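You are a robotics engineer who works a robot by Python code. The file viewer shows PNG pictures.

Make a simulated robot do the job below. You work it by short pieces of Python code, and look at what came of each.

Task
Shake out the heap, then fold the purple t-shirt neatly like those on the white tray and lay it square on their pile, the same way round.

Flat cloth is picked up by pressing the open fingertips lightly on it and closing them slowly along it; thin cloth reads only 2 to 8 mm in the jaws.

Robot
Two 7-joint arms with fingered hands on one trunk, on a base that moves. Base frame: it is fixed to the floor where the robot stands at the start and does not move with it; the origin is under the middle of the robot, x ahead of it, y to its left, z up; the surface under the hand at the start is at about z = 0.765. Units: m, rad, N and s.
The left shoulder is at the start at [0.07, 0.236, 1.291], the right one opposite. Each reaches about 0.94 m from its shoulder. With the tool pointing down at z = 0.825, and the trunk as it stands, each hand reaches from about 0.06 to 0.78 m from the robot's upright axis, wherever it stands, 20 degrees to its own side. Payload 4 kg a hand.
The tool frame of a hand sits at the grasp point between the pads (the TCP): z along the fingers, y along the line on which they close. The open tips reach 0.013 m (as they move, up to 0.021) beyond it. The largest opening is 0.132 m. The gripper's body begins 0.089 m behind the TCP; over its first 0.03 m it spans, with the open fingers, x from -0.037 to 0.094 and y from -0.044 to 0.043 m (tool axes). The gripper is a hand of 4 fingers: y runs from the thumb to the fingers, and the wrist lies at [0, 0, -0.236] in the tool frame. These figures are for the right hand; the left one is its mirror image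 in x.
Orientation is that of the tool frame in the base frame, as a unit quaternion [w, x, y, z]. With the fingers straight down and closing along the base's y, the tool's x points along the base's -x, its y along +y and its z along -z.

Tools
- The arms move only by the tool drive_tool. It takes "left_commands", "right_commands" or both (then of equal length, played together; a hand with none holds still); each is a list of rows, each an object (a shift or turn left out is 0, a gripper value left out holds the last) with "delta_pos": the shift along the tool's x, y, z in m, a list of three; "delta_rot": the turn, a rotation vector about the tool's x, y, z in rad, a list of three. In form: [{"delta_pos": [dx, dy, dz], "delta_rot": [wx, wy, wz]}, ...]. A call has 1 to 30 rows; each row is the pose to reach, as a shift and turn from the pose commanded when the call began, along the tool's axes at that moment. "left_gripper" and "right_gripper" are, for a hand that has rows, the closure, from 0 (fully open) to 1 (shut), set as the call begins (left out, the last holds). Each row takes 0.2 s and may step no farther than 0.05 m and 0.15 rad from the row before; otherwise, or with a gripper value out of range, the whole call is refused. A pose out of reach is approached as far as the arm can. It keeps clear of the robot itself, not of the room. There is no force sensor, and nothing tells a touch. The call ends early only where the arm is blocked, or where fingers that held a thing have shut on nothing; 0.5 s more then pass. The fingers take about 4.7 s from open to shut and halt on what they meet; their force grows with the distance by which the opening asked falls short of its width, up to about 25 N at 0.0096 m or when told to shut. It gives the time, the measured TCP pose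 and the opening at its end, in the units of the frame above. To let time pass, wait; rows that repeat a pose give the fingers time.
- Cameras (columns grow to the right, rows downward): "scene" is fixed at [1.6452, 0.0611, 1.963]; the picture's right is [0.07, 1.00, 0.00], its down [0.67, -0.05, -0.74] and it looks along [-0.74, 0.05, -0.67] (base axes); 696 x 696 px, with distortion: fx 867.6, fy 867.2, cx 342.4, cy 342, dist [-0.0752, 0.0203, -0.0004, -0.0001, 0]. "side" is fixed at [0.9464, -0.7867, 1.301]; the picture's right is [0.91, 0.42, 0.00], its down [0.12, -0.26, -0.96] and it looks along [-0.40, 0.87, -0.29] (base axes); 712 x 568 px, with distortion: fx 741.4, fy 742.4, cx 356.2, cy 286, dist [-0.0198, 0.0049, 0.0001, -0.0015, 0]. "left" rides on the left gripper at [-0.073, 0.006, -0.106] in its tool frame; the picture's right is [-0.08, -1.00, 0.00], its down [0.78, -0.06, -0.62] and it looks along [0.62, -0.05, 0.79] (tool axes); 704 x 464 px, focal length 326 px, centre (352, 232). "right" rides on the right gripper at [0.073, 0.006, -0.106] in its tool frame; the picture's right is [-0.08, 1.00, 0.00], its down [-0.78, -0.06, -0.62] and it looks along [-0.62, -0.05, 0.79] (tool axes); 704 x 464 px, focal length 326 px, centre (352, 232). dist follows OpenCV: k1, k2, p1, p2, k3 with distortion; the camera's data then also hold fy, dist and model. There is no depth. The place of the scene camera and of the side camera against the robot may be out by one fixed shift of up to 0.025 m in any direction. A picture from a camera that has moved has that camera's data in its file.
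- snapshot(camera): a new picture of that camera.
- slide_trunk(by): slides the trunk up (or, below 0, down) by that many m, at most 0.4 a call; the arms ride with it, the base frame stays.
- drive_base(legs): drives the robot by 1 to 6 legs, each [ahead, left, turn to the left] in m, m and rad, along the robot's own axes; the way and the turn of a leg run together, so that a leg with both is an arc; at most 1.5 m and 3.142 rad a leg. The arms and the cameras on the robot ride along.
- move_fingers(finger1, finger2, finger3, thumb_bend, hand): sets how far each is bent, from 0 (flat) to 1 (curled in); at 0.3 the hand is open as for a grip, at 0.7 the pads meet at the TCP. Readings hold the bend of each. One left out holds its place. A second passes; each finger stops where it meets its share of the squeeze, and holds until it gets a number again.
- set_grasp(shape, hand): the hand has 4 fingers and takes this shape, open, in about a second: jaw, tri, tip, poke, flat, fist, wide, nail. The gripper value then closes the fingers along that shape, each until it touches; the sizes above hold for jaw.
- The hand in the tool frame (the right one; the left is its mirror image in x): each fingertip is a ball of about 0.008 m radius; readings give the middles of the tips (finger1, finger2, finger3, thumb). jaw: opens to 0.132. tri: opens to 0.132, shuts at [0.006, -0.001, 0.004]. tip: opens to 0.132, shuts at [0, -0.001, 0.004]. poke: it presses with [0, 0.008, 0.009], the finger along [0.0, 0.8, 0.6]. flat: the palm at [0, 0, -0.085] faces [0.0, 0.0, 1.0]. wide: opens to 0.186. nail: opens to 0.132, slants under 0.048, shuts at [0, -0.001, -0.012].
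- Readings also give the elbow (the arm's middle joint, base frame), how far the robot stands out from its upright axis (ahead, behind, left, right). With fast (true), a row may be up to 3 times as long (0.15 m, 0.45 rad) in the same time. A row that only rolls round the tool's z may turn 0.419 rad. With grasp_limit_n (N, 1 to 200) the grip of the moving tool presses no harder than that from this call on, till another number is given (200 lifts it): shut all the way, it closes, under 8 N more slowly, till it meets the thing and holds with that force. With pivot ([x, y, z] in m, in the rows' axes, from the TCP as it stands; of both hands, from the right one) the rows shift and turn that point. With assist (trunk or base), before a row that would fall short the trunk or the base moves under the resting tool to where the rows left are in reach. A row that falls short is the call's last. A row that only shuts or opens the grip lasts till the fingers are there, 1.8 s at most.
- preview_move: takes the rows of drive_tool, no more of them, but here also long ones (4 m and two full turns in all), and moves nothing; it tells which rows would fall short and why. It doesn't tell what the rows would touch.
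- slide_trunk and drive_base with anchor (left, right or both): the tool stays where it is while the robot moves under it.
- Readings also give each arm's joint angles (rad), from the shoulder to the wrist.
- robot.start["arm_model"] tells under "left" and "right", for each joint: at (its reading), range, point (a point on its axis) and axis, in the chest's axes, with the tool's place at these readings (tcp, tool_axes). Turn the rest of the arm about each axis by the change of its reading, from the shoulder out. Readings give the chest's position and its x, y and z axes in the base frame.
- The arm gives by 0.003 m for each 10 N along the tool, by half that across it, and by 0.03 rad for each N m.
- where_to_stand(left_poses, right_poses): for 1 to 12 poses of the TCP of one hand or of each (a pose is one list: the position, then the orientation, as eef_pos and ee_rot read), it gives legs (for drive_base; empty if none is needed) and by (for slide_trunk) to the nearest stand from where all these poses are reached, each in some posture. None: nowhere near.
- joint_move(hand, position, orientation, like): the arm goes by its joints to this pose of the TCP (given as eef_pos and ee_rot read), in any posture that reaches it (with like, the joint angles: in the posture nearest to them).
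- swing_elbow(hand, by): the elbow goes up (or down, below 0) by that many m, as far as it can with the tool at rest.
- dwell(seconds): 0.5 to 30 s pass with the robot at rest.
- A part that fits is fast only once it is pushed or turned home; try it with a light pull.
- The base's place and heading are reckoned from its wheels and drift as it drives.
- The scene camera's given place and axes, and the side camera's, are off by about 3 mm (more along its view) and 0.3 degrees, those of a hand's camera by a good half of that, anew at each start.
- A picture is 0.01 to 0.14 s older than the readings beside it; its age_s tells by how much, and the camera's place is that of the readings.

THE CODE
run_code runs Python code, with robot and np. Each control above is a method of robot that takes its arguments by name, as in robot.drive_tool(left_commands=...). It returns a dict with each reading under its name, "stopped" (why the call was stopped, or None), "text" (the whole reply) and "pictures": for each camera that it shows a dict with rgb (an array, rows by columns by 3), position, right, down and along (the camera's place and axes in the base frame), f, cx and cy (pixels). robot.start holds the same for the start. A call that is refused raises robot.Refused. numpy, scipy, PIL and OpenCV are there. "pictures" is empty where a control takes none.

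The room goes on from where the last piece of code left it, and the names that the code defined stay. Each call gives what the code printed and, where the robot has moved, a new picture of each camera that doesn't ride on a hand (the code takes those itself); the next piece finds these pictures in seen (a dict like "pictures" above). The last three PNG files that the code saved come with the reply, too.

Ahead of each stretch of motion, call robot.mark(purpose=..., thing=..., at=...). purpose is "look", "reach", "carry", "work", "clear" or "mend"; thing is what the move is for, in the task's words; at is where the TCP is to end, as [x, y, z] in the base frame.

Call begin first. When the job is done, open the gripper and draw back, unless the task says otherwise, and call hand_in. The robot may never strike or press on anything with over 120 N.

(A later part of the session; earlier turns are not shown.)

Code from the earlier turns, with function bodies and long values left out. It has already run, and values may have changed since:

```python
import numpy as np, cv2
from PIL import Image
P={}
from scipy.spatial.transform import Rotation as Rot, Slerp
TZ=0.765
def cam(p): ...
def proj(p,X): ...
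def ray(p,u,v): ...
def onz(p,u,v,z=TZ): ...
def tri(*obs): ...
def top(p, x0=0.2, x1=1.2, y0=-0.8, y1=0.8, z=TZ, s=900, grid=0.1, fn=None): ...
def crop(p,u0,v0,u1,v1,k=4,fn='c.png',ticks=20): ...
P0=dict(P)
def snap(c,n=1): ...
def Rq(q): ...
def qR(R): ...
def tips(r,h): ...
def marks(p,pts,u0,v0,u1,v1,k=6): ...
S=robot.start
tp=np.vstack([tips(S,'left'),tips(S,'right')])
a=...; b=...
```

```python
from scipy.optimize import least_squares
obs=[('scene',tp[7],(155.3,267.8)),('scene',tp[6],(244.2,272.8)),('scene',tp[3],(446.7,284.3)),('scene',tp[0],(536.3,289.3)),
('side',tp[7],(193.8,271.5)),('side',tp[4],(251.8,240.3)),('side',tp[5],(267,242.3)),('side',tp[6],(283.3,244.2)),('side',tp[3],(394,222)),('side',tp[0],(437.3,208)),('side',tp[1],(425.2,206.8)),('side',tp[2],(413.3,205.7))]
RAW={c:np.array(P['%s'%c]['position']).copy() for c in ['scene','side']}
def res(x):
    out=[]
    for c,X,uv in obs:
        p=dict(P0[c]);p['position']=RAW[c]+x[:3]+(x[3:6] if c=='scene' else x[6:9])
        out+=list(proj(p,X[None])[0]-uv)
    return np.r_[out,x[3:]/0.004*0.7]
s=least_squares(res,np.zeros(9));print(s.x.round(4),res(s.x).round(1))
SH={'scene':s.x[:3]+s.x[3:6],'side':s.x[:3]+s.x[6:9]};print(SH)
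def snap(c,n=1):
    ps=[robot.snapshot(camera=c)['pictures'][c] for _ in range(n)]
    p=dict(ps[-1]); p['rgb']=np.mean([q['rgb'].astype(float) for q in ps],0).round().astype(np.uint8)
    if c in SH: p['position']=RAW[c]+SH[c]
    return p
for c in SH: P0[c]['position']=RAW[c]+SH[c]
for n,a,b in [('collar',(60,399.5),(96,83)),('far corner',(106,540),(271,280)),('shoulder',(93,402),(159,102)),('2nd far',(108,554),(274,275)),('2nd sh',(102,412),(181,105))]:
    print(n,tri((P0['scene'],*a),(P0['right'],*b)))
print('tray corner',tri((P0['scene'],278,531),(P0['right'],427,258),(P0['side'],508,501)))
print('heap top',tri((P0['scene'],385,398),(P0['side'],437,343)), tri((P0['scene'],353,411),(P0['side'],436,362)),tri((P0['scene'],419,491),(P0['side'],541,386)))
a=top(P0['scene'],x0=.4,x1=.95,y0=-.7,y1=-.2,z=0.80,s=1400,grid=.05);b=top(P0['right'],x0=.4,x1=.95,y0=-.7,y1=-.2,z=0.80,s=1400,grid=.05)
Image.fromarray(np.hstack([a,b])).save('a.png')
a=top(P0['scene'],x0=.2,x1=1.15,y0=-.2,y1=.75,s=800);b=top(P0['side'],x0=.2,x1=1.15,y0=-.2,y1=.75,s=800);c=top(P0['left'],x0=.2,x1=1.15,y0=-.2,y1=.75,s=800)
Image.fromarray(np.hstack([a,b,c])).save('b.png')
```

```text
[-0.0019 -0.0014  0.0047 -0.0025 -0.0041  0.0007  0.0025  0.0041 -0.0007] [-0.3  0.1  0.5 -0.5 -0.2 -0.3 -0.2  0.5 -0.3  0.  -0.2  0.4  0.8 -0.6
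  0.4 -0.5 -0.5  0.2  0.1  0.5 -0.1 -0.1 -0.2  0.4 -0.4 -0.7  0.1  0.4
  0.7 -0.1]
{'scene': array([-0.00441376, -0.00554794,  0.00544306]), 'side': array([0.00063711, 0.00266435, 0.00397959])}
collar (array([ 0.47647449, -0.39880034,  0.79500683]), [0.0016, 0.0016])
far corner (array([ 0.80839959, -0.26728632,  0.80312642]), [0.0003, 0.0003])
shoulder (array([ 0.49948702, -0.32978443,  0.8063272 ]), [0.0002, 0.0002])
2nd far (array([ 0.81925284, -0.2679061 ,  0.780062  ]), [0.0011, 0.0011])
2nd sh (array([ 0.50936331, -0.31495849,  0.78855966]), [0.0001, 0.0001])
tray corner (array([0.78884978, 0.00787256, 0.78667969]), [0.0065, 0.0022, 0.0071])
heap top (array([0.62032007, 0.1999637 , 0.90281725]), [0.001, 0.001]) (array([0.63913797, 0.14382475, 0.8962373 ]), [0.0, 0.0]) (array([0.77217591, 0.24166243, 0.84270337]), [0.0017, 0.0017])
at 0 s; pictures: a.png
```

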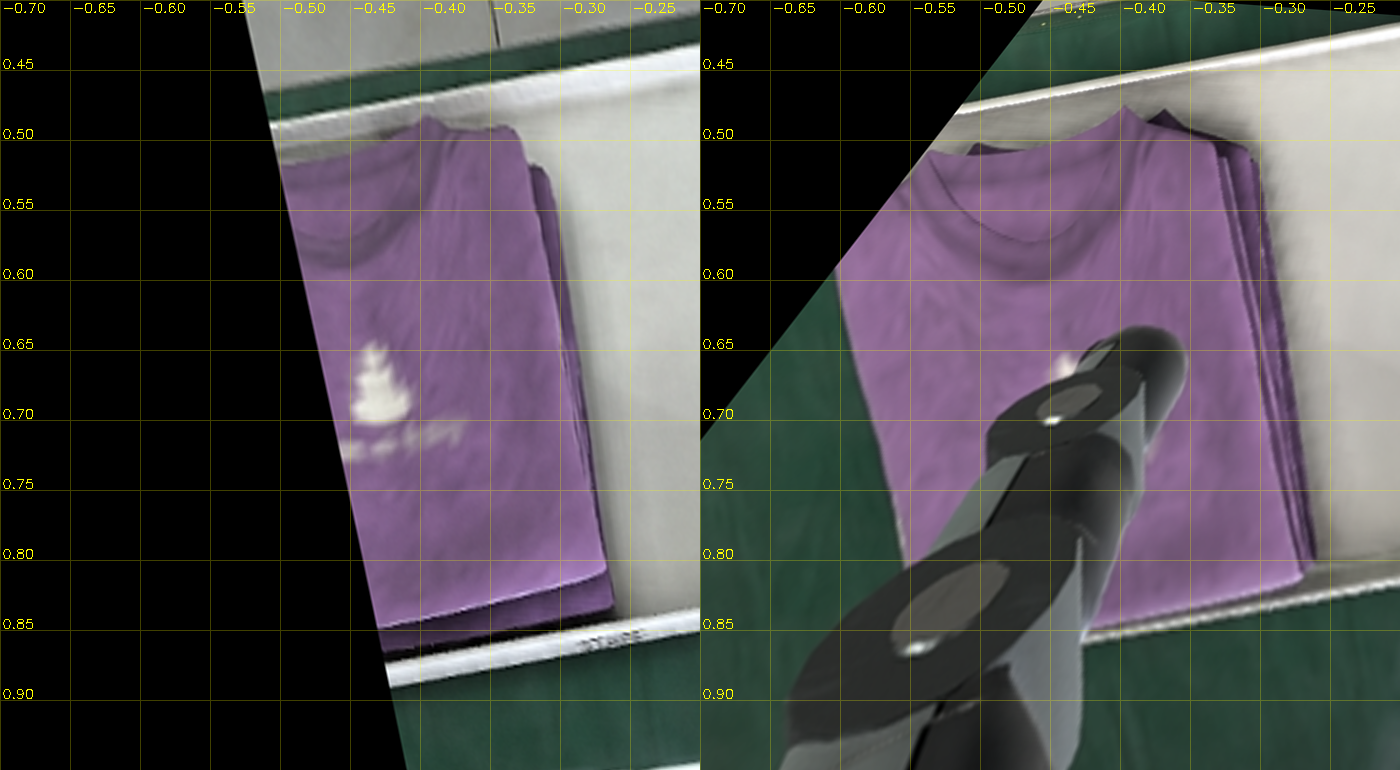

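View /workdir/runs/start0/b.png

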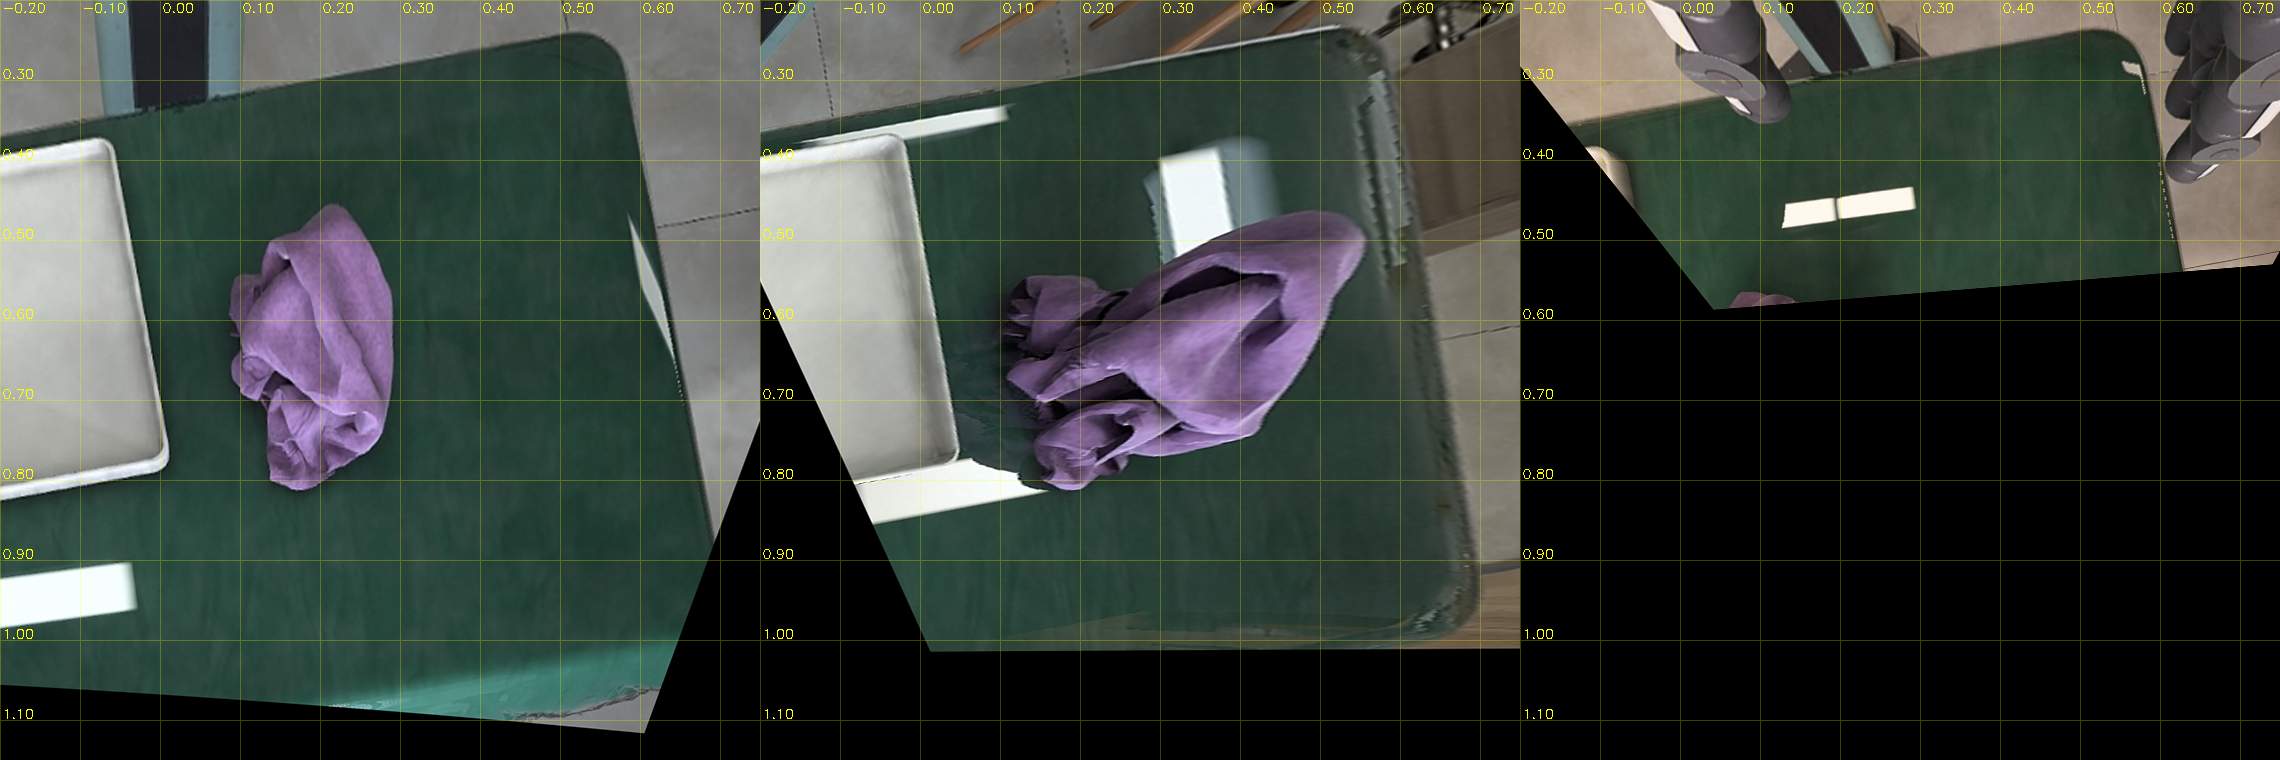

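```python
TH=np.radians(10.0); D=np.array([np.cos(TH),np.sin(TH),0]); N=np.array([-np.sin(TH),np.cos(TH),0]); Z=np.array([0,0,1.])
def W(u,v,z): return D*u+N*v+Z*z
def UV(X): X=np.asarray(X,float); return np.array([X@D,X@N,X[2]]).round(4)
RT=Rot.from_euler('z',TH); RD=Rq([0,0,1,0])
def ori(yaw,tilt=0,tdir=0):
    # fingers down, yaw (deg, table frame); then fingers tilted by tilt toward direction tdir (deg, table frame)
    a=np.radians(tdir); ax=np.array([np.sin(a),-np.cos(a),0])
    return RT*Rot.from_rotvec(ax*np.radians(tilt))*Rot.from_euler('z',yaw,degrees=True)*RD
ST={'r':robot.start}; CMD={}
def upd(r,sync=False):
    ST['r']=r
    for h in ['left','right']:
        p=np.array(r[h+'_eef_pos']);R=Rq(r[h+'_ee_rot'])
        if sync or h not in CMD or np.linalg.norm(CMD[h][0]-p)>0.008 or (CMD[h][1].inv()*R).magnitude()>0.04: CMD[h]=(p,R)
    return r
def show(r=None):
    r=r or ST['r']
    print('t',r['t'],'stopped',r['stopped'],'base',r['robot x, y, heading'],'trunk',r['trunk travel left (down, up)'])
    for h in ['left','right']:
        R=RT.inv()*Rq(r[h+'_ee_rot'])
        print(h,'uvz',UV(r[h+'_eef_pos']),'z',R.apply([0,0,1]).round(2),'y',R.apply([0,1,0]).round(2),'open',r[h+'_opening'],'q',r[h+'_joint angles'],'elb',UV(r[h+'_elbow']).round(2))
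upd(robot.start,True)
robot.mark(purpose='reach',thing='heap',at=[0.43,0.55,1.056])
r=upd(robot.drive_base(legs=[[-0.018,0.17,TH]]),True);show();print(r['text'])
pr=snap('right',4);pl=snap('left',4);ps=snap('scene',4);pd=snap('side',4)
Image.fromarray(pl['rgb']).save('l.png');Image.fromarray(pr['rgb']).save('r.png');crop(pr,220,40,480,260,5,'c.png');
```

```text
t 2.0 stopped None base [-0.0298, 0.1715, 0.174] trunk [-0.77, 0.17]
left uvz [0.5017 0.5619 1.0551] z [-0.   -0.01 -1.  ] y [-0.    1.   -0.01] open 0.1319 q [-0.606, 2.367, 0.363, 1.862, -0.984, 0.49, -2.306] elb [0.24 0.64 1.49]
right uvz [0.4718 0.0739 1.0956] z [-0.   -0.01 -1.  ] y [-0.01  1.   -0.01] open 0.1319 q [2.068, 0.468, -1.819, 1.941, -1.396, 0.401, 1.449] elb [ 0.36 -0.19  1.44]
t: 2.0
left_eef_pos: [0.3965, 0.6405, 1.0551]
left_ee_rot: [-0.001, -0.088, 0.996, -0.004]
left_opening: 0.1319
left_shape: jaw
left_bend: [0.3, 0.3, 0.3, 0.3]
left_fingertips: [[-0.0232, 0.0739, 0.0052], [0.0002, 0.0742, 0.004], [0.0231, 0.0741, 0.0046], [0.0007, -0.0757, 0.0042]]
left_joint angles: [-0.606, 2.367, 0.363, 1.862, -0.984, 0.49, -2.306]
left_elbow: [0.123, 0.6739, 1.4851]
right_eef_pos: [0.4518, 0.1547, 1.0956]
right_ee_rot: [0.0, -0.09, 0.996, -0.003]
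right_opening: 0.1319
right_shape: jaw
right_bend: [0.3, 0.3, 0.3, 0.3]
right_fingertips: [[0.0231, 0.0742, 0.0054], [0.0002, 0.0751, 0.0045], [-0.0231, 0.0737, 0.0043], [-0.0005, -0.0758, 0.0039]]
right_joint angles: [2.068, 0.468, -1.819, 1.941, -1.396, 0.401, 1.449]
right_elbow: [0.385, -0.1278, 1.438]
trunk travel left (down, up): [-0.77, 0.17]
robot x, y, heading: [-0.0298, 0.1715, 0.174]
stands out: [0.6, 0.29, 0.56, 0.43]
chest position: [-0.0277, 0.1729, 1.2904]
chest axes: [[0.9849, 0.1731, -0.0032], [-0.1731, 0.9849, -0.0025], [0.0027, 0.003, 1.0]]
at 2 s; pictures: scene, side, l.png, r.png, c.png
```

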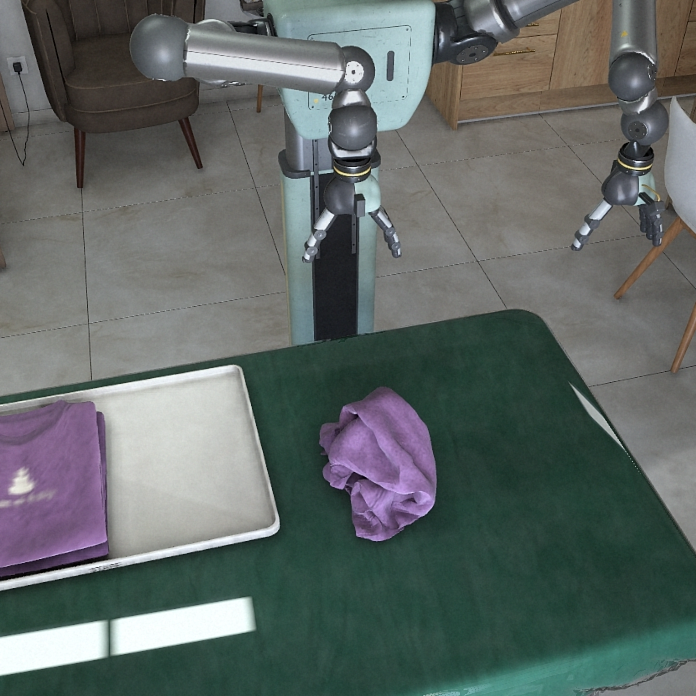

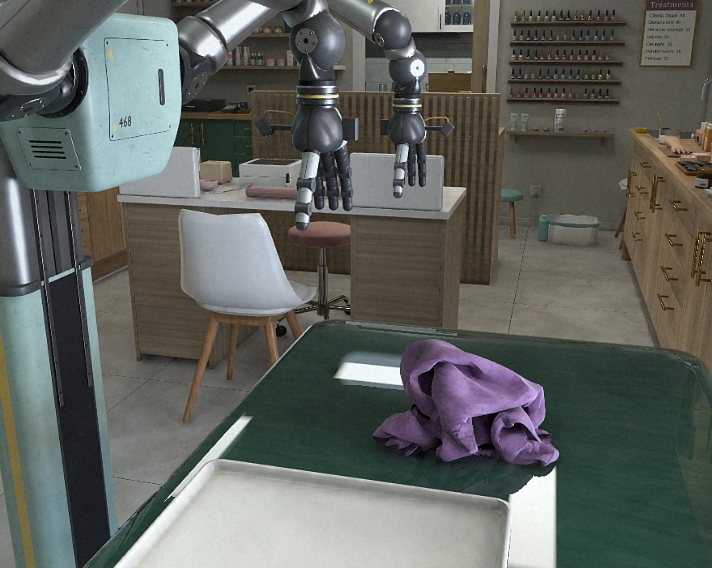

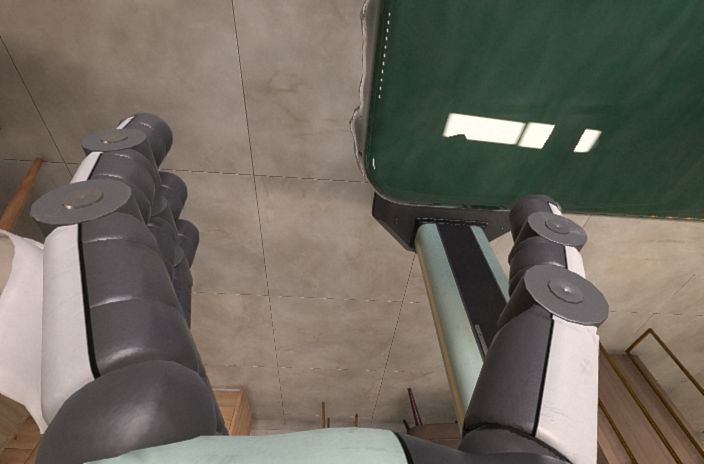

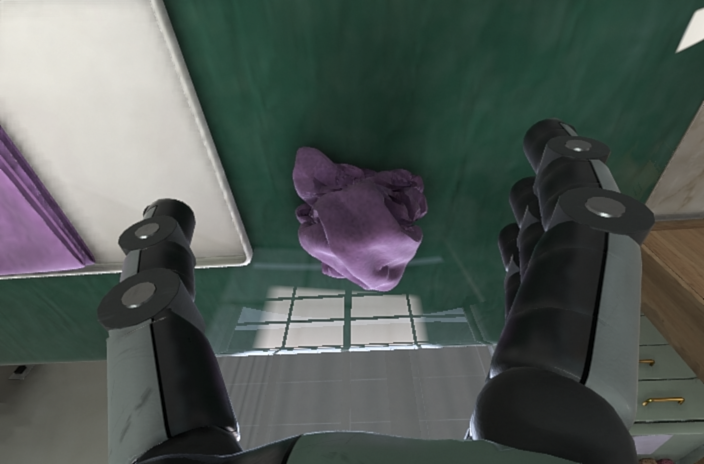

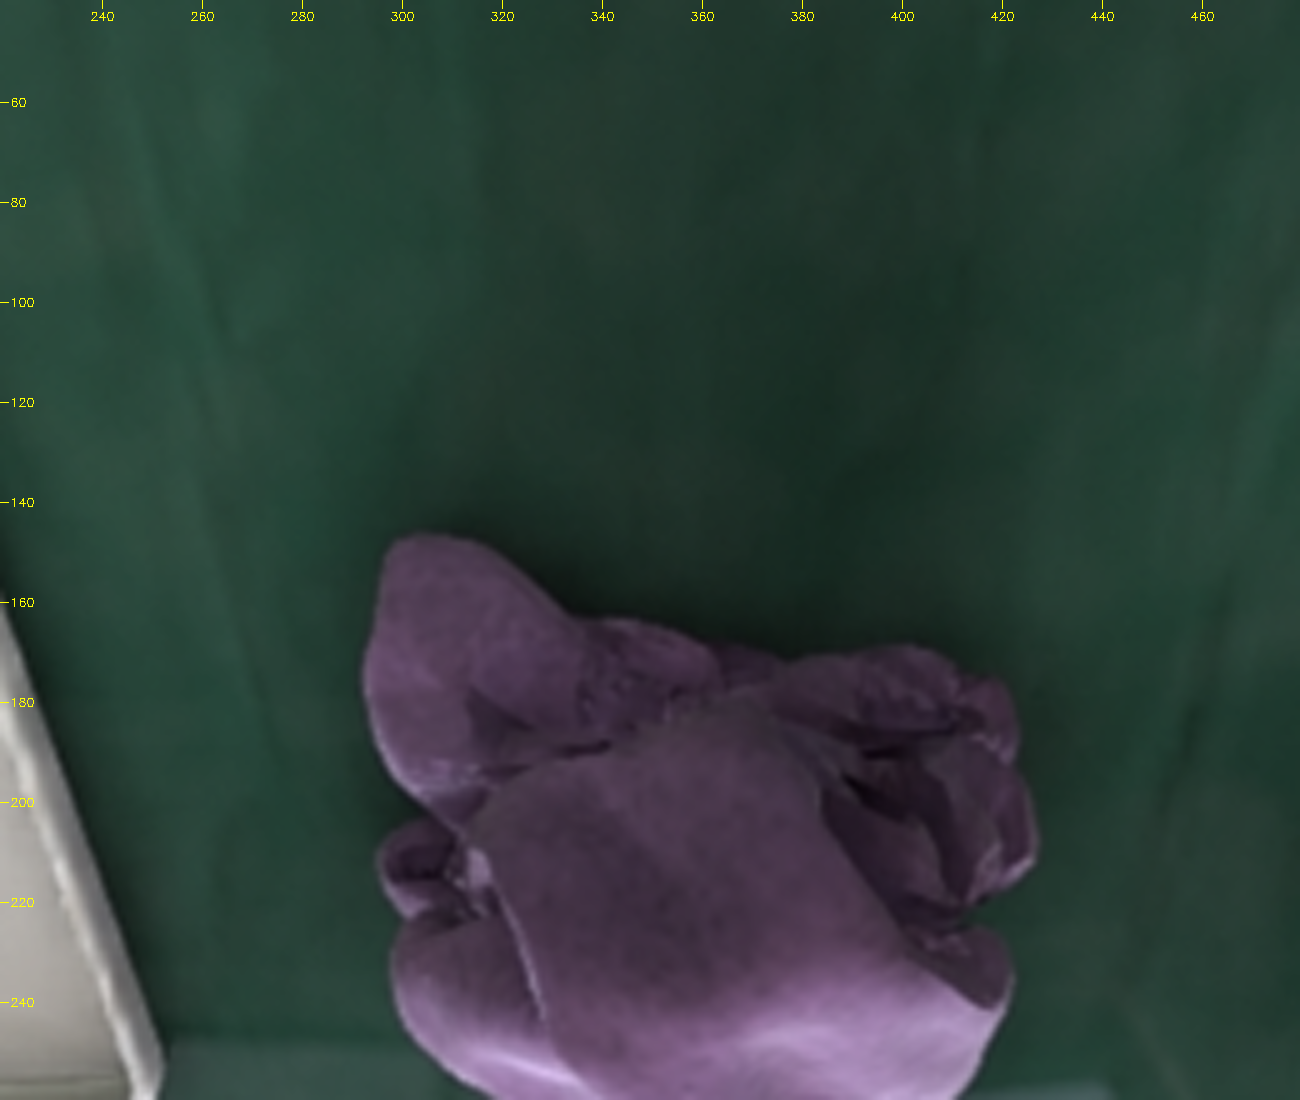

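```python
from scipy.interpolate import CubicSpline, PchipInterpolator
def mk(h,wps,n=None,dp=0.035,dr=0.12,ease=True):
    # wps: list of (pos,Rot or None); smooth path from the commanded pose; returns n world poses
    p0,R0=CMD[h]; ps=[p0];Rs=[R0]
    for p,R in wps: ps.append(np.array(p,float)); Rs.append(R if R is not None else Rs[-1])
    c=[max(np.linalg.norm(ps[i+1]-ps[i])/dp,(Rs[i].inv()*Rs[i+1]).magnitude()/dr,1e-3) for i in range(len(wps))]
    T=np.r_[0,np.cumsum(c)]
    if n is None: return int(np.ceil(T[-1]*(1.15 if ease else 1)))
    f=PchipInterpolator(T,np.array(ps)) if len(ps)>2 else (lambda t: ps[0]+(ps[1]-ps[0])*t/T[-1])
    sl=Slerp(T,Rot.concatenate(Rs))
    s=np.arange(1,n+1)/n
    if ease and n>3:
        w=np.minimum(1,np.minimum(np.arange(1,n+1),np.arange(n,0,-1))/2.5); s=np.cumsum(w)/w.sum()
    return [(np.array(f(min(t,T[-1]))),sl([min(t,T[-1])])[0]) for t in s*T[-1]]
def rows(h,poses):
    p0,R0=CMD[h]
    return [{'delta_pos':[float(x) for x in R0.inv().apply(p-p0)],'delta_rot':[float(x) for x in (R0.inv()*R).as_rotvec()]} for p,R in poses]
def play(PL=None,PR=None,gl=None,gr=None,preview=False,**kw):
    n=len(PL or PR); r=None
    if preview:
        a={}
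        if PL:a['left_commands']=rows('left',PL[-30:] if n<=30 else [PL[i] for i in np.linspace(0,n-1,30).astype(int)])
        if PR:a['right_commands']=rows('right',PR[-30:] if n<=30 else [PR[i] for i in np.linspace(0,n-1,30).astype(int)])
        r=robot.preview_move(**a);print(r['text']);return r
    for i in range(0,n,30):
        a=dict(kw)
        if PL:
            a['left_commands']=rows('left',PL[i:i+30])
            if gl is not None:a['left_gripper']=gl
        if PR:
            a['right_commands']=rows('right',PR[i:i+30])
            if gr is not None:a['right_gripper']=gr
        r=robot.drive_tool(**a)
        if PL:CMD['left']=PL[i:i+30][-1]
        if PR:CMD['right']=PR[i:i+30][-1]
        upd(r,sync=bool(r['stopped']))
        if r['stopped']: print('STOPPED',r['stopped']);break
    return r
def go(L=None,R=None,gl=None,gr=None,dp=0.035,dr=0.12,n=None,preview=False,ease=True,**kw):
    if n is None:
        n=max([mk(h,w,None,dp,dr,ease) for h,w in (('left',L),('right',R)) if w]+[1])
        if ease and n>3:n+=1
    PL=mk('left',L,n,dp,dr,ease) if L else None;PR=mk('right',R,n,dp,dr,ease) if R else None
    return play(PL,PR,gl,gr,preview,**kw)
def mark(purpose,thing,at): robot.mark(purpose=purpose,thing=thing,at=[round(float(x),3) for x in at])
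go(R=[(W(0.74,0.02,0.99),ori(90))],preview=True)
mark('reach','heap',W(0.74,0.02,0.99))
go(R=[(W(0.74,0.02,0.99),ori(90))],gr=0.35);show()
pr=snap('right',4);ps=snap('scene',4);pd=snap('side',4)
Image.fromarray(pr['rgb']).resize((1408,928),Image.LANCZOS).save('r.png')
```

```text
right hand would fall short: row 15, 16 (row 15: joint 3 at its end (1 is at the shoulder); short by 0.009 m and 0.052 rad; another posture of the arm reaches the last pose; with assist the robot looks for a place from which the rows are in reach)
right fingertips at the last pose, as now bent (base frame): [[0.656, 0.11, 0.985], [0.652, 0.133, 0.985], [0.648, 0.155, 0.986], [0.798, 0.158, 0.987]]
t 6.2 stopped None base [-0.0297, 0.1714, 0.172] trunk [-0.77, 0.17]
left uvz [0.502  0.5596 1.0561] z [-0.   -0.01 -1.  ] y [-0.    1.   -0.01] open 0.1319 q [-0.602, 2.367, 0.363, 1.866, -0.986, 0.489, -2.306] elb [0.24 0.64 1.49]
right uvz [0.7234 0.0198 0.9963] z [ 0.01  0.   -1.  ] y [-1.    0.09 -0.01] open 0.0843 q [1.759, -0.065, -2.496, 0.541, -1.152, 0.88, -0.763] elb [ 0.41 -0.02  1.33]
at 6 s; pictures: scene, side, r.png
```

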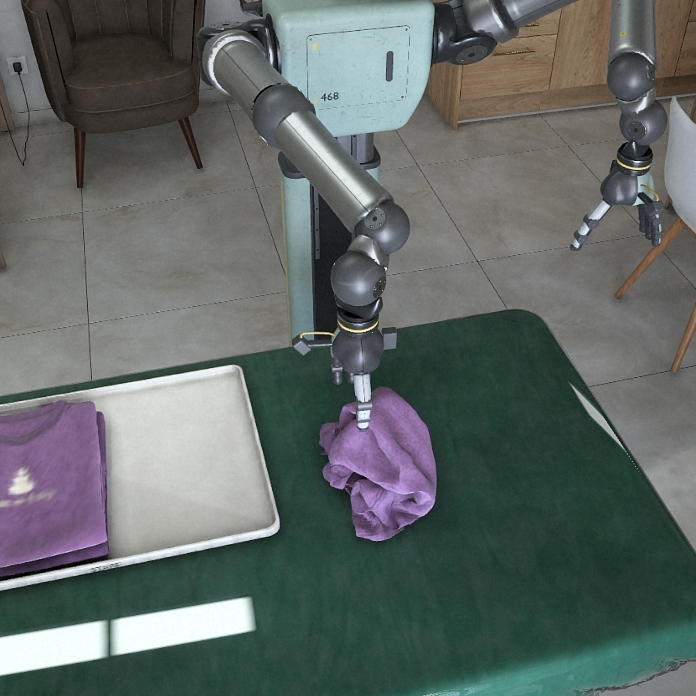

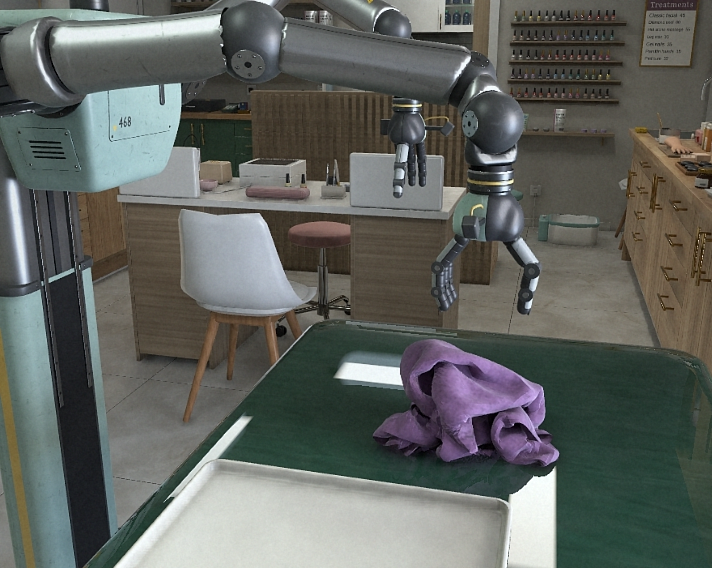

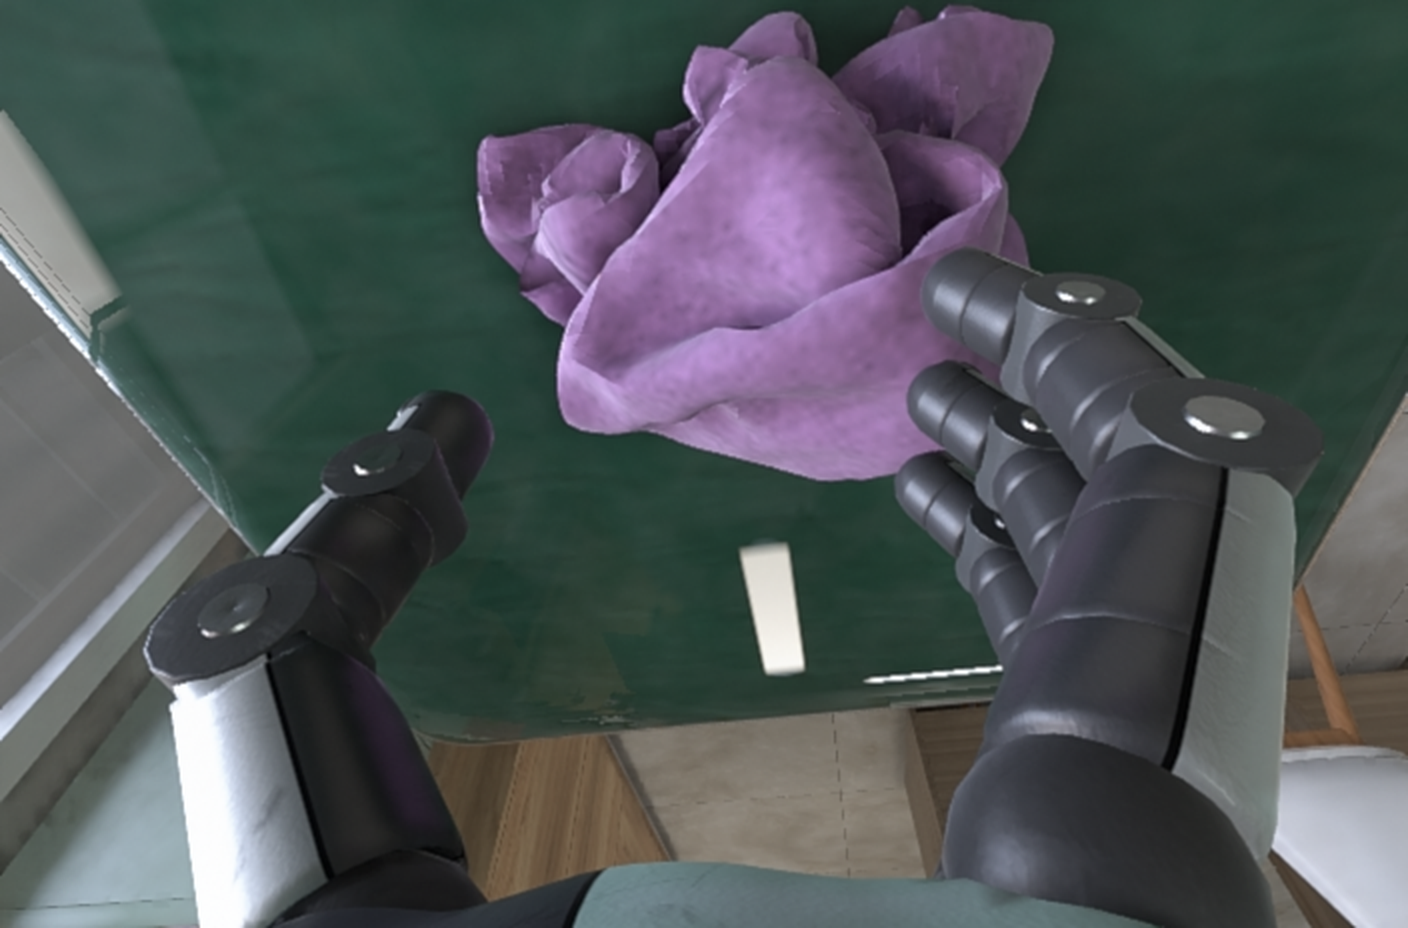

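```python
AM=robot.start['arm_model']
def chest(r=None):
    r=r or ST['r']; return np.array(r['chest position']),Rot.from_matrix(np.array(r['chest axes']).T)
def fk(h,q,ch=None,full=False):
    m=AM[h];R=np.eye(3);t=np.zeros(3);pts=[];axs=[]
    for i in range(7):
        a=np.array(m['axis'][i]);a=a/np.linalg.norm(a);p=np.array(m['point'][i])
        pts.append(R@p+t);axs.append(R@a)
        Ri=cv2.Rodrigues(a*(q[i]-m['at'][i]))[0]; t=t+R@(p-Ri@p); R=R@Ri
    c,Rc=ch or chest();Rc=Rc.as_matrix()
    p=c+Rc@(R@np.array(m['tcp'])+t);Rt=Rc@R@np.array(m['tool_axes']).T
    if full: return p,Rt,c+np.array(pts)@Rc.T,np.array(axs)@Rc.T
    return p,Rot.from_matrix(Rt)
def ik(h,p,R,q0,ch=None,w=0.003):
    lo,hi=np.array(AM[h]['range']).T;lo=lo+0.06;hi=hi-0.06;q0=np.clip(q0,lo+1e-4,hi-1e-4);Rm=R.as_matrix()
    def f(q):
        a,b,_,_=fk(h,q,ch,True);return np.r_[a-p,0.3*cv2.Rodrigues(b@Rm.T)[0][:,0],w*(q-q0)]
    s=least_squares(f,q0,bounds=(lo,hi),max_nfev=60);e=f(s.x)
    return s.x,np.linalg.norm(e[:3]),np.linalg.norm(e[3:6])/0.3
def Q(h): return np.array(ST['r'][h+'_joint angles'])
for h in ['left','right']:
    p,R=fk(h,Q(h));print(p,ST['r'][h+'_eef_pos'],(R.inv()*Rq(ST['r'][h+'_ee_rot'])).magnitude())
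    p,Rt,pts,axs=fk(h,np.zeros(7),(np.zeros(3),Rot.identity()),True);print(p.round(3),Rt.round(2),pts.round(3),axs.round(2),sep='\n')
print(UV(tri((pr,357,164),(P0['side'],470,362))[0]),tri((pr,357,164),(P0['side'],470,362))[1])
print(UV(tri((pr,283,200),(P0['side'],541,386))[0]),tri((pr,283,200),(P0['side'],541,386))[1])
print(UV(tri((pr,498,92),(P0['side'],411,376))[0]),tri((pr,498,92),(P0['side'],411,376))[1])
```

```text
[0.39433502 0.63667271 1.05903269] [0.3972, 0.6383, 1.0561] 0.006800037972351738
[ 0.069  0.235 -0.942]
[[-0.  1.  0.]
 [ 1.  0.  0.]
 [ 0.  0. -1.]]
[[ 0.066  0.161  0.001]
 [ 0.066  0.234  0.001]
 [ 0.066  0.234 -0.104]
 [ 0.098  0.235 -0.347]
 [ 0.068  0.235 -0.627]
 [ 0.068  0.235 -0.705]
 [ 0.068  0.235 -0.76 ]]
[[ 0. -1. -0.]
 [ 1. -0.  0.]
 [-0. -0.  1.]
 [ 0. -1. -0.]
 [ 1.  0.  0.]
 [ 0. -1. -0.]
 [-0. -0.  1.]]
[0.70609225 0.14371845 0.99951541] [0.709, 0.1451, 0.9963] 0.005091295074197059
[ 0.069 -0.236 -0.942]
[[ 0.  1.  0.]
 [ 1. -0.  0.]
 [ 0.  0. -1.]]
[[ 0.066 -0.163  0.   ]
 [ 0.065 -0.237  0.   ]
 [ 0.066 -0.237 -0.104]
 [ 0.098 -0.236 -0.347]
 [ 0.068 -0.236 -0.627]
 [ 0.068 -0.236 -0.706]
 [ 0.068 -0.236 -0.761]]
[[ 0. -1. -0.]
 [-1.  0. -0.]
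 [ 0.  0. -1.]
 [-0. -1. -0.]
 [-1.  0. -0.]
 [-0. -1. -0.]
 [ 0.  0. -1.]]
[0.713  0.0434 0.8987] [0.0122, 0.0122]
[0.8016 0.0957 0.8479] [0.0005, 0.0005]
[0.6231 0.0226 0.8734] [0.0028, 0.0028]
at 6 s; pictures: none, as the robot has not moved
```

```python
def tri_poly(pa,uv,pb,poly):
    poly=np.array(poly,float);best=None
    for a,b in zip(poly[:-1],poly[1:]):
        for t in np.linspace(0,1,12):
            q=a+(b-a)*t;X,e=tri((pa,*uv),(pb,*q))
            if best is None or e[0]<best[1]:best=(X,e[0],q)
    return UV(best[0]),best[1],best[2].round(0)
poly=[(498,88),(470,112),(447,134),(380,163),(357,164),(300,195)]
for uv in [(357,414),(366,424),(375,435),(385,452),(398,468)]: print(uv,tri_poly(P0['scene'],uv,pr,poly))
G=W(0.69,0.05,0.868)
go(R=[(W(0.70,0.05,0.93),ori(25)),(G,ori(25))],preview=True)
go(R=[(G,ori(25)),(W(0.66,0.08,1.1),ori(25)),(W(0.6,0.1,1.55),ori(60,60,20))],preview=True)
go(R=[(G,ori(25)),(W(0.66,0.08,1.1),ori(25)),(W(0.55,0.08,1.45),ori(25))],preview=True)
```

```text
(357, 414) (array([0.6648, 0.0349, 0.8986]), 0.0001, array([447., 134.]))
(366, 424) (array([0.6972, 0.0413, 0.906 ]), 0.0004, array([398., 155.]))
(375, 435) (array([0.7047, 0.0551, 0.8832]), 0.0005, array([386., 160.]))
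(385, 452) (array([0.7198, 0.0696, 0.8533]), 0.0, array([367., 164.]))
(398, 468) (array([0.7617, 0.0795, 0.8578]), 0.0, array([321., 184.]))
every row is in reach
right fingertips at the last pose, as now bent (base frame): [[0.621, 0.198, 0.863], [0.64, 0.211, 0.863], [0.659, 0.225, 0.863], [0.7, 0.127, 0.865]]
every row is in reach
right fingertips at the last pose, as now bent (base frame): [[0.543, 0.211, 1.505], [0.544, 0.228, 1.52], [0.544, 0.245, 1.535], [0.611, 0.175, 1.578]]
right hand would fall short: row 26, 27, 28, 29, 30 (row 26: joint 3, 5 at its end (1 is at the shoulder); short by 0.031 m and 0.0 rad; another posture of the arm reaches the last pose; with assist the robot looks for a place from which the rows are in reach)
right fingertips at the last pose, as now bent (base frame): [[0.48, 0.2, 1.446], [0.498, 0.213, 1.446], [0.517, 0.227, 1.446], [0.559, 0.129, 1.447]]
at 6 s; pictures: scene, side
```

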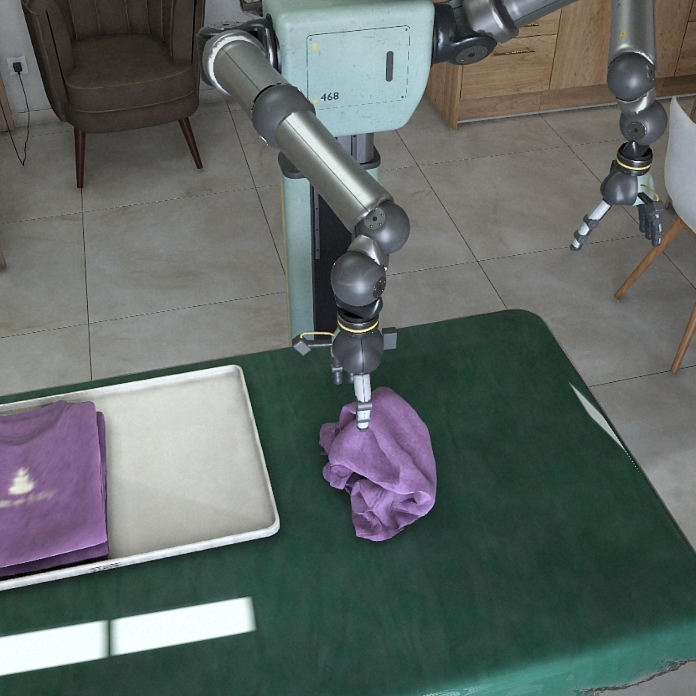

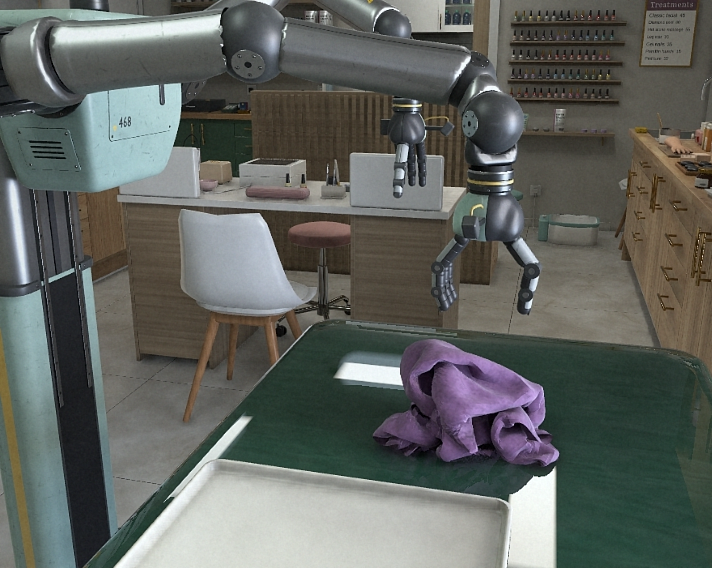

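```python
def hold(hs,n,g=None,**kw):
    a=dict(kw)
    for h in hs:
        a[h+'_commands']=[{'delta_pos':[0,0,0],'delta_rot':[0,0,0]}]*n
        if g is not None:a[h+'_gripper']=g
    return upd(robot.drive_tool(**a))
G=W(0.685,0.058,0.862)
mark('reach','heap',G)
go(R=[(W(0.69,0.055,0.93),ori(30)),(G,ori(25))]);show()
r=hold(['right'],2,1.0);show()
print(r['right_bend'],r['right_fingertips'])
pr=snap('right',2);Image.fromarray(pr['rgb']).save('r.png')
```

```text
t 9.6 stopped None base [-0.0297, 0.1714, 0.172] trunk [-0.77, 0.17]
left uvz [0.5025 0.5602 1.0557] z [-0.   -0.01 -1.  ] y [-0.    1.   -0.01] open 0.1319 q [-0.604, 2.367, 0.363, 1.866, -0.986, 0.489, -2.306] elb [0.24 0.64 1.49]
right uvz [0.6844 0.0594 0.8618] z [-0. -0. -1.] y [-0.43  0.9   0.  ] open 0.0843 q [1.504, -0.028, -2.112, 0.553, -1.204, 0.412, 0.232] elb [ 0.41 -0.03  1.25]
t 13.9 stopped None base [-0.0297, 0.1714, 0.172] trunk [-0.77, 0.17]
left uvz [0.5025 0.5601 1.0558] z [-0.   -0.01 -1.  ] y [-0.    1.   -0.01] open 0.1319 q [-0.602, 2.367, 0.363, 1.866, -0.986, 0.489, -2.306] elb [0.24 0.64 1.49]
right uvz [0.6847 0.0592 0.8618] z [-0. -0. -1.] y [-0.43  0.9   0.  ] open 0.0 q [1.504, -0.028, -2.11, 0.553, -1.204, 0.41, 0.232] elb [ 0.41 -0.03  1.25]
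[0.72, 0.71, 0.71, 0.67] [[0.0228, 0.0024, 0.0053], [0.0004, 0.0062, 0.006], [-0.0228, 0.0034, 0.0043], [-0.0001, -0.0166, 0.0051]]
at 14 s; pictures: scene, side, r.png
```

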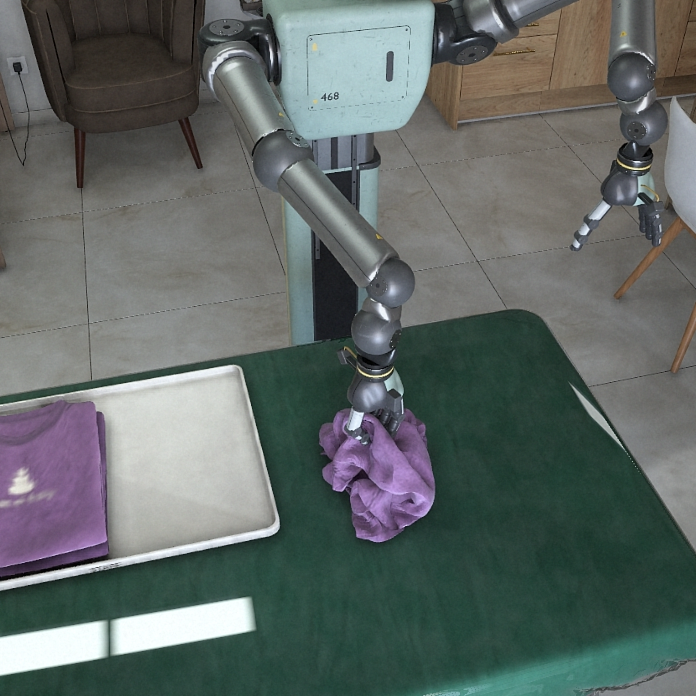

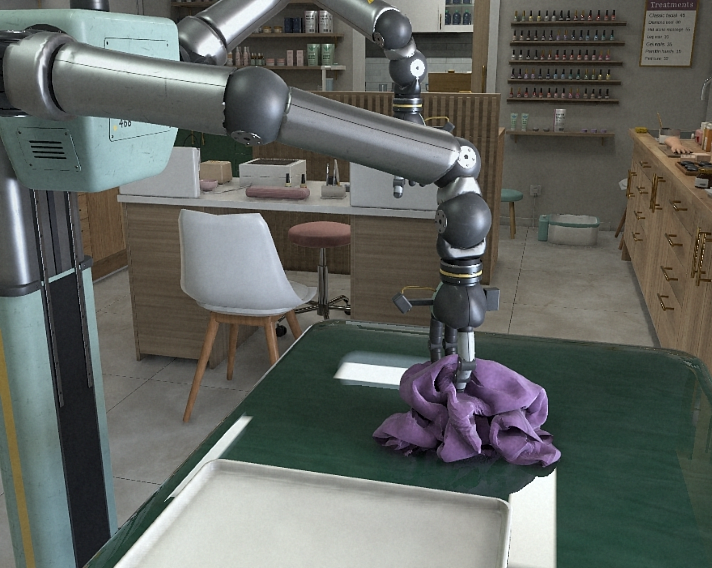

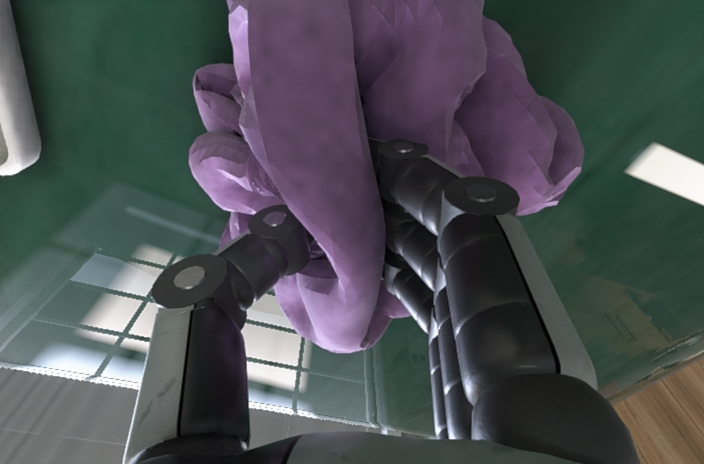

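```python
wp=[(W(0.67,0.08,1.08),ori(25)),(W(0.62,0.13,1.55),ori(60,65,20))]
pv=go(R=wp,preview=True)
if 'every row' in pv['text']:
    mark('work','heap',wp[-1][0]); go(R=wp);show()
    r=ST['r'];print(r['right_bend'],r['right_fingertips'])
pr=snap('right',2);Image.fromarray(pr['rgb']).save('r.png')
```

```text
every row is in reach
right fingertips at the last pose, as now bent (base frame): [[0.591, 0.22, 1.531], [0.589, 0.239, 1.545], [0.589, 0.254, 1.562], [0.602, 0.227, 1.558]]
t 20.3 stopped None base [-0.0297, 0.1714, 0.172] trunk [-0.77, 0.17]
left uvz [0.5024 0.5599 1.0559] z [-0.   -0.01 -1.  ] y [-0.    1.   -0.01] open 0.1319 q [-0.609, 2.368, 0.363, 1.861, -0.983, 0.49, -2.306] elb [0.24 0.64 1.48]
right uvz [0.6185 0.1276 1.5511] z [ 0.85  0.32 -0.42] y [-0.52  0.63 -0.58] open 0.0 q [2.683, 0.49, -1.806, 1.611, -1.042, 0.131, 0.29] elb [ 0.22 -0.2   1.58]
[0.72, 0.7, 0.71, 0.67] [[0.0229, 0.002, 0.0042], [0.0004, 0.0062, 0.006], [-0.0228, 0.0034, 0.0043], [0.0001, -0.0165, 0.0032]]
at 20 s; pictures: scene, side, r.png
```

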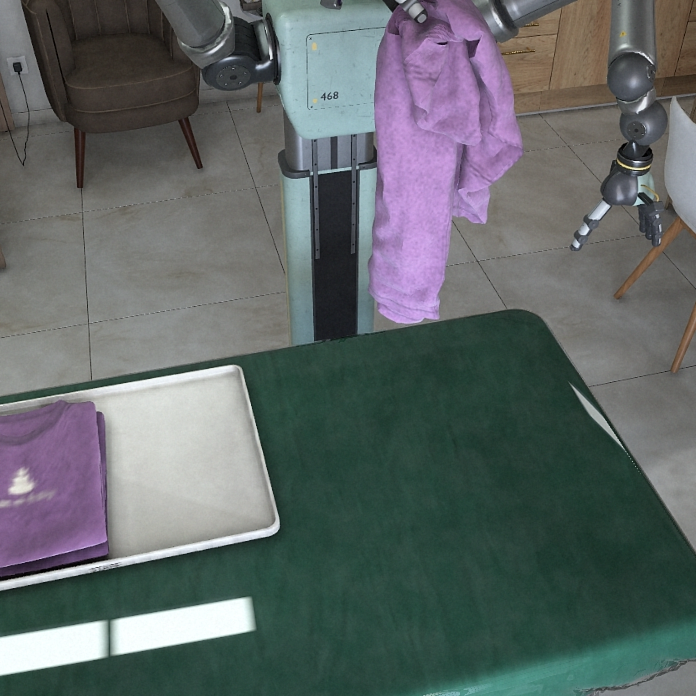

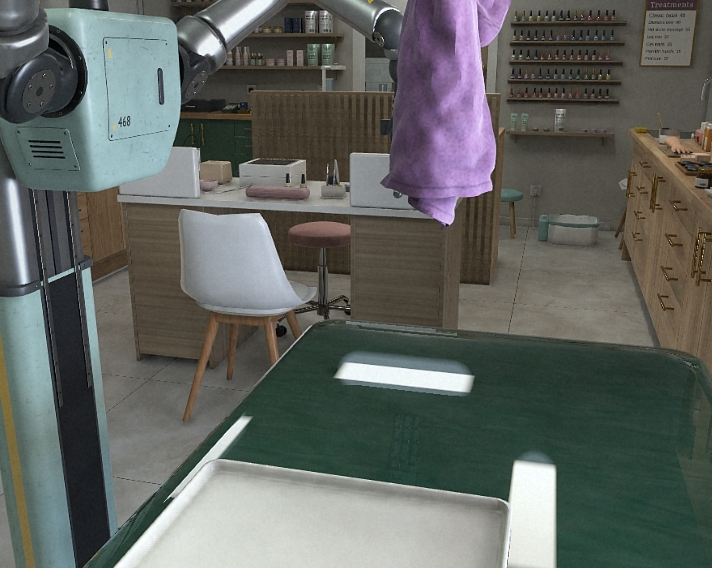

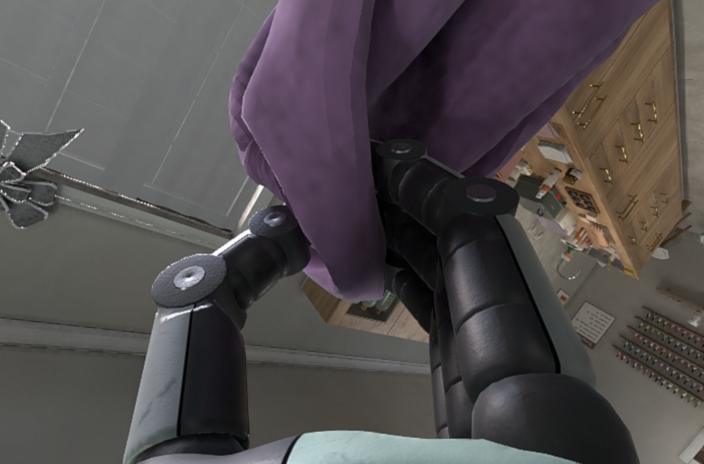

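```python
def enh(im,g=1.0):
    lab=cv2.cvtColor(im,cv2.COLOR_RGB2LAB);lab[...,0]=cv2.createCLAHE(2.5,(4,4)).apply(lab[...,0]);return cv2.cvtColor(lab,cv2.COLOR_LAB2RGB)
ps=snap('scene',5);pd=snap('side',5)
Image.fromarray(enh(crop(ps,340,0,560,340,4,None))).save('a.png');Image.fromarray(enh(crop(pd,350,0,550,250,4,None))).save('b.png')
```

```text
at 22 s; pictures: a.png, b.png
```

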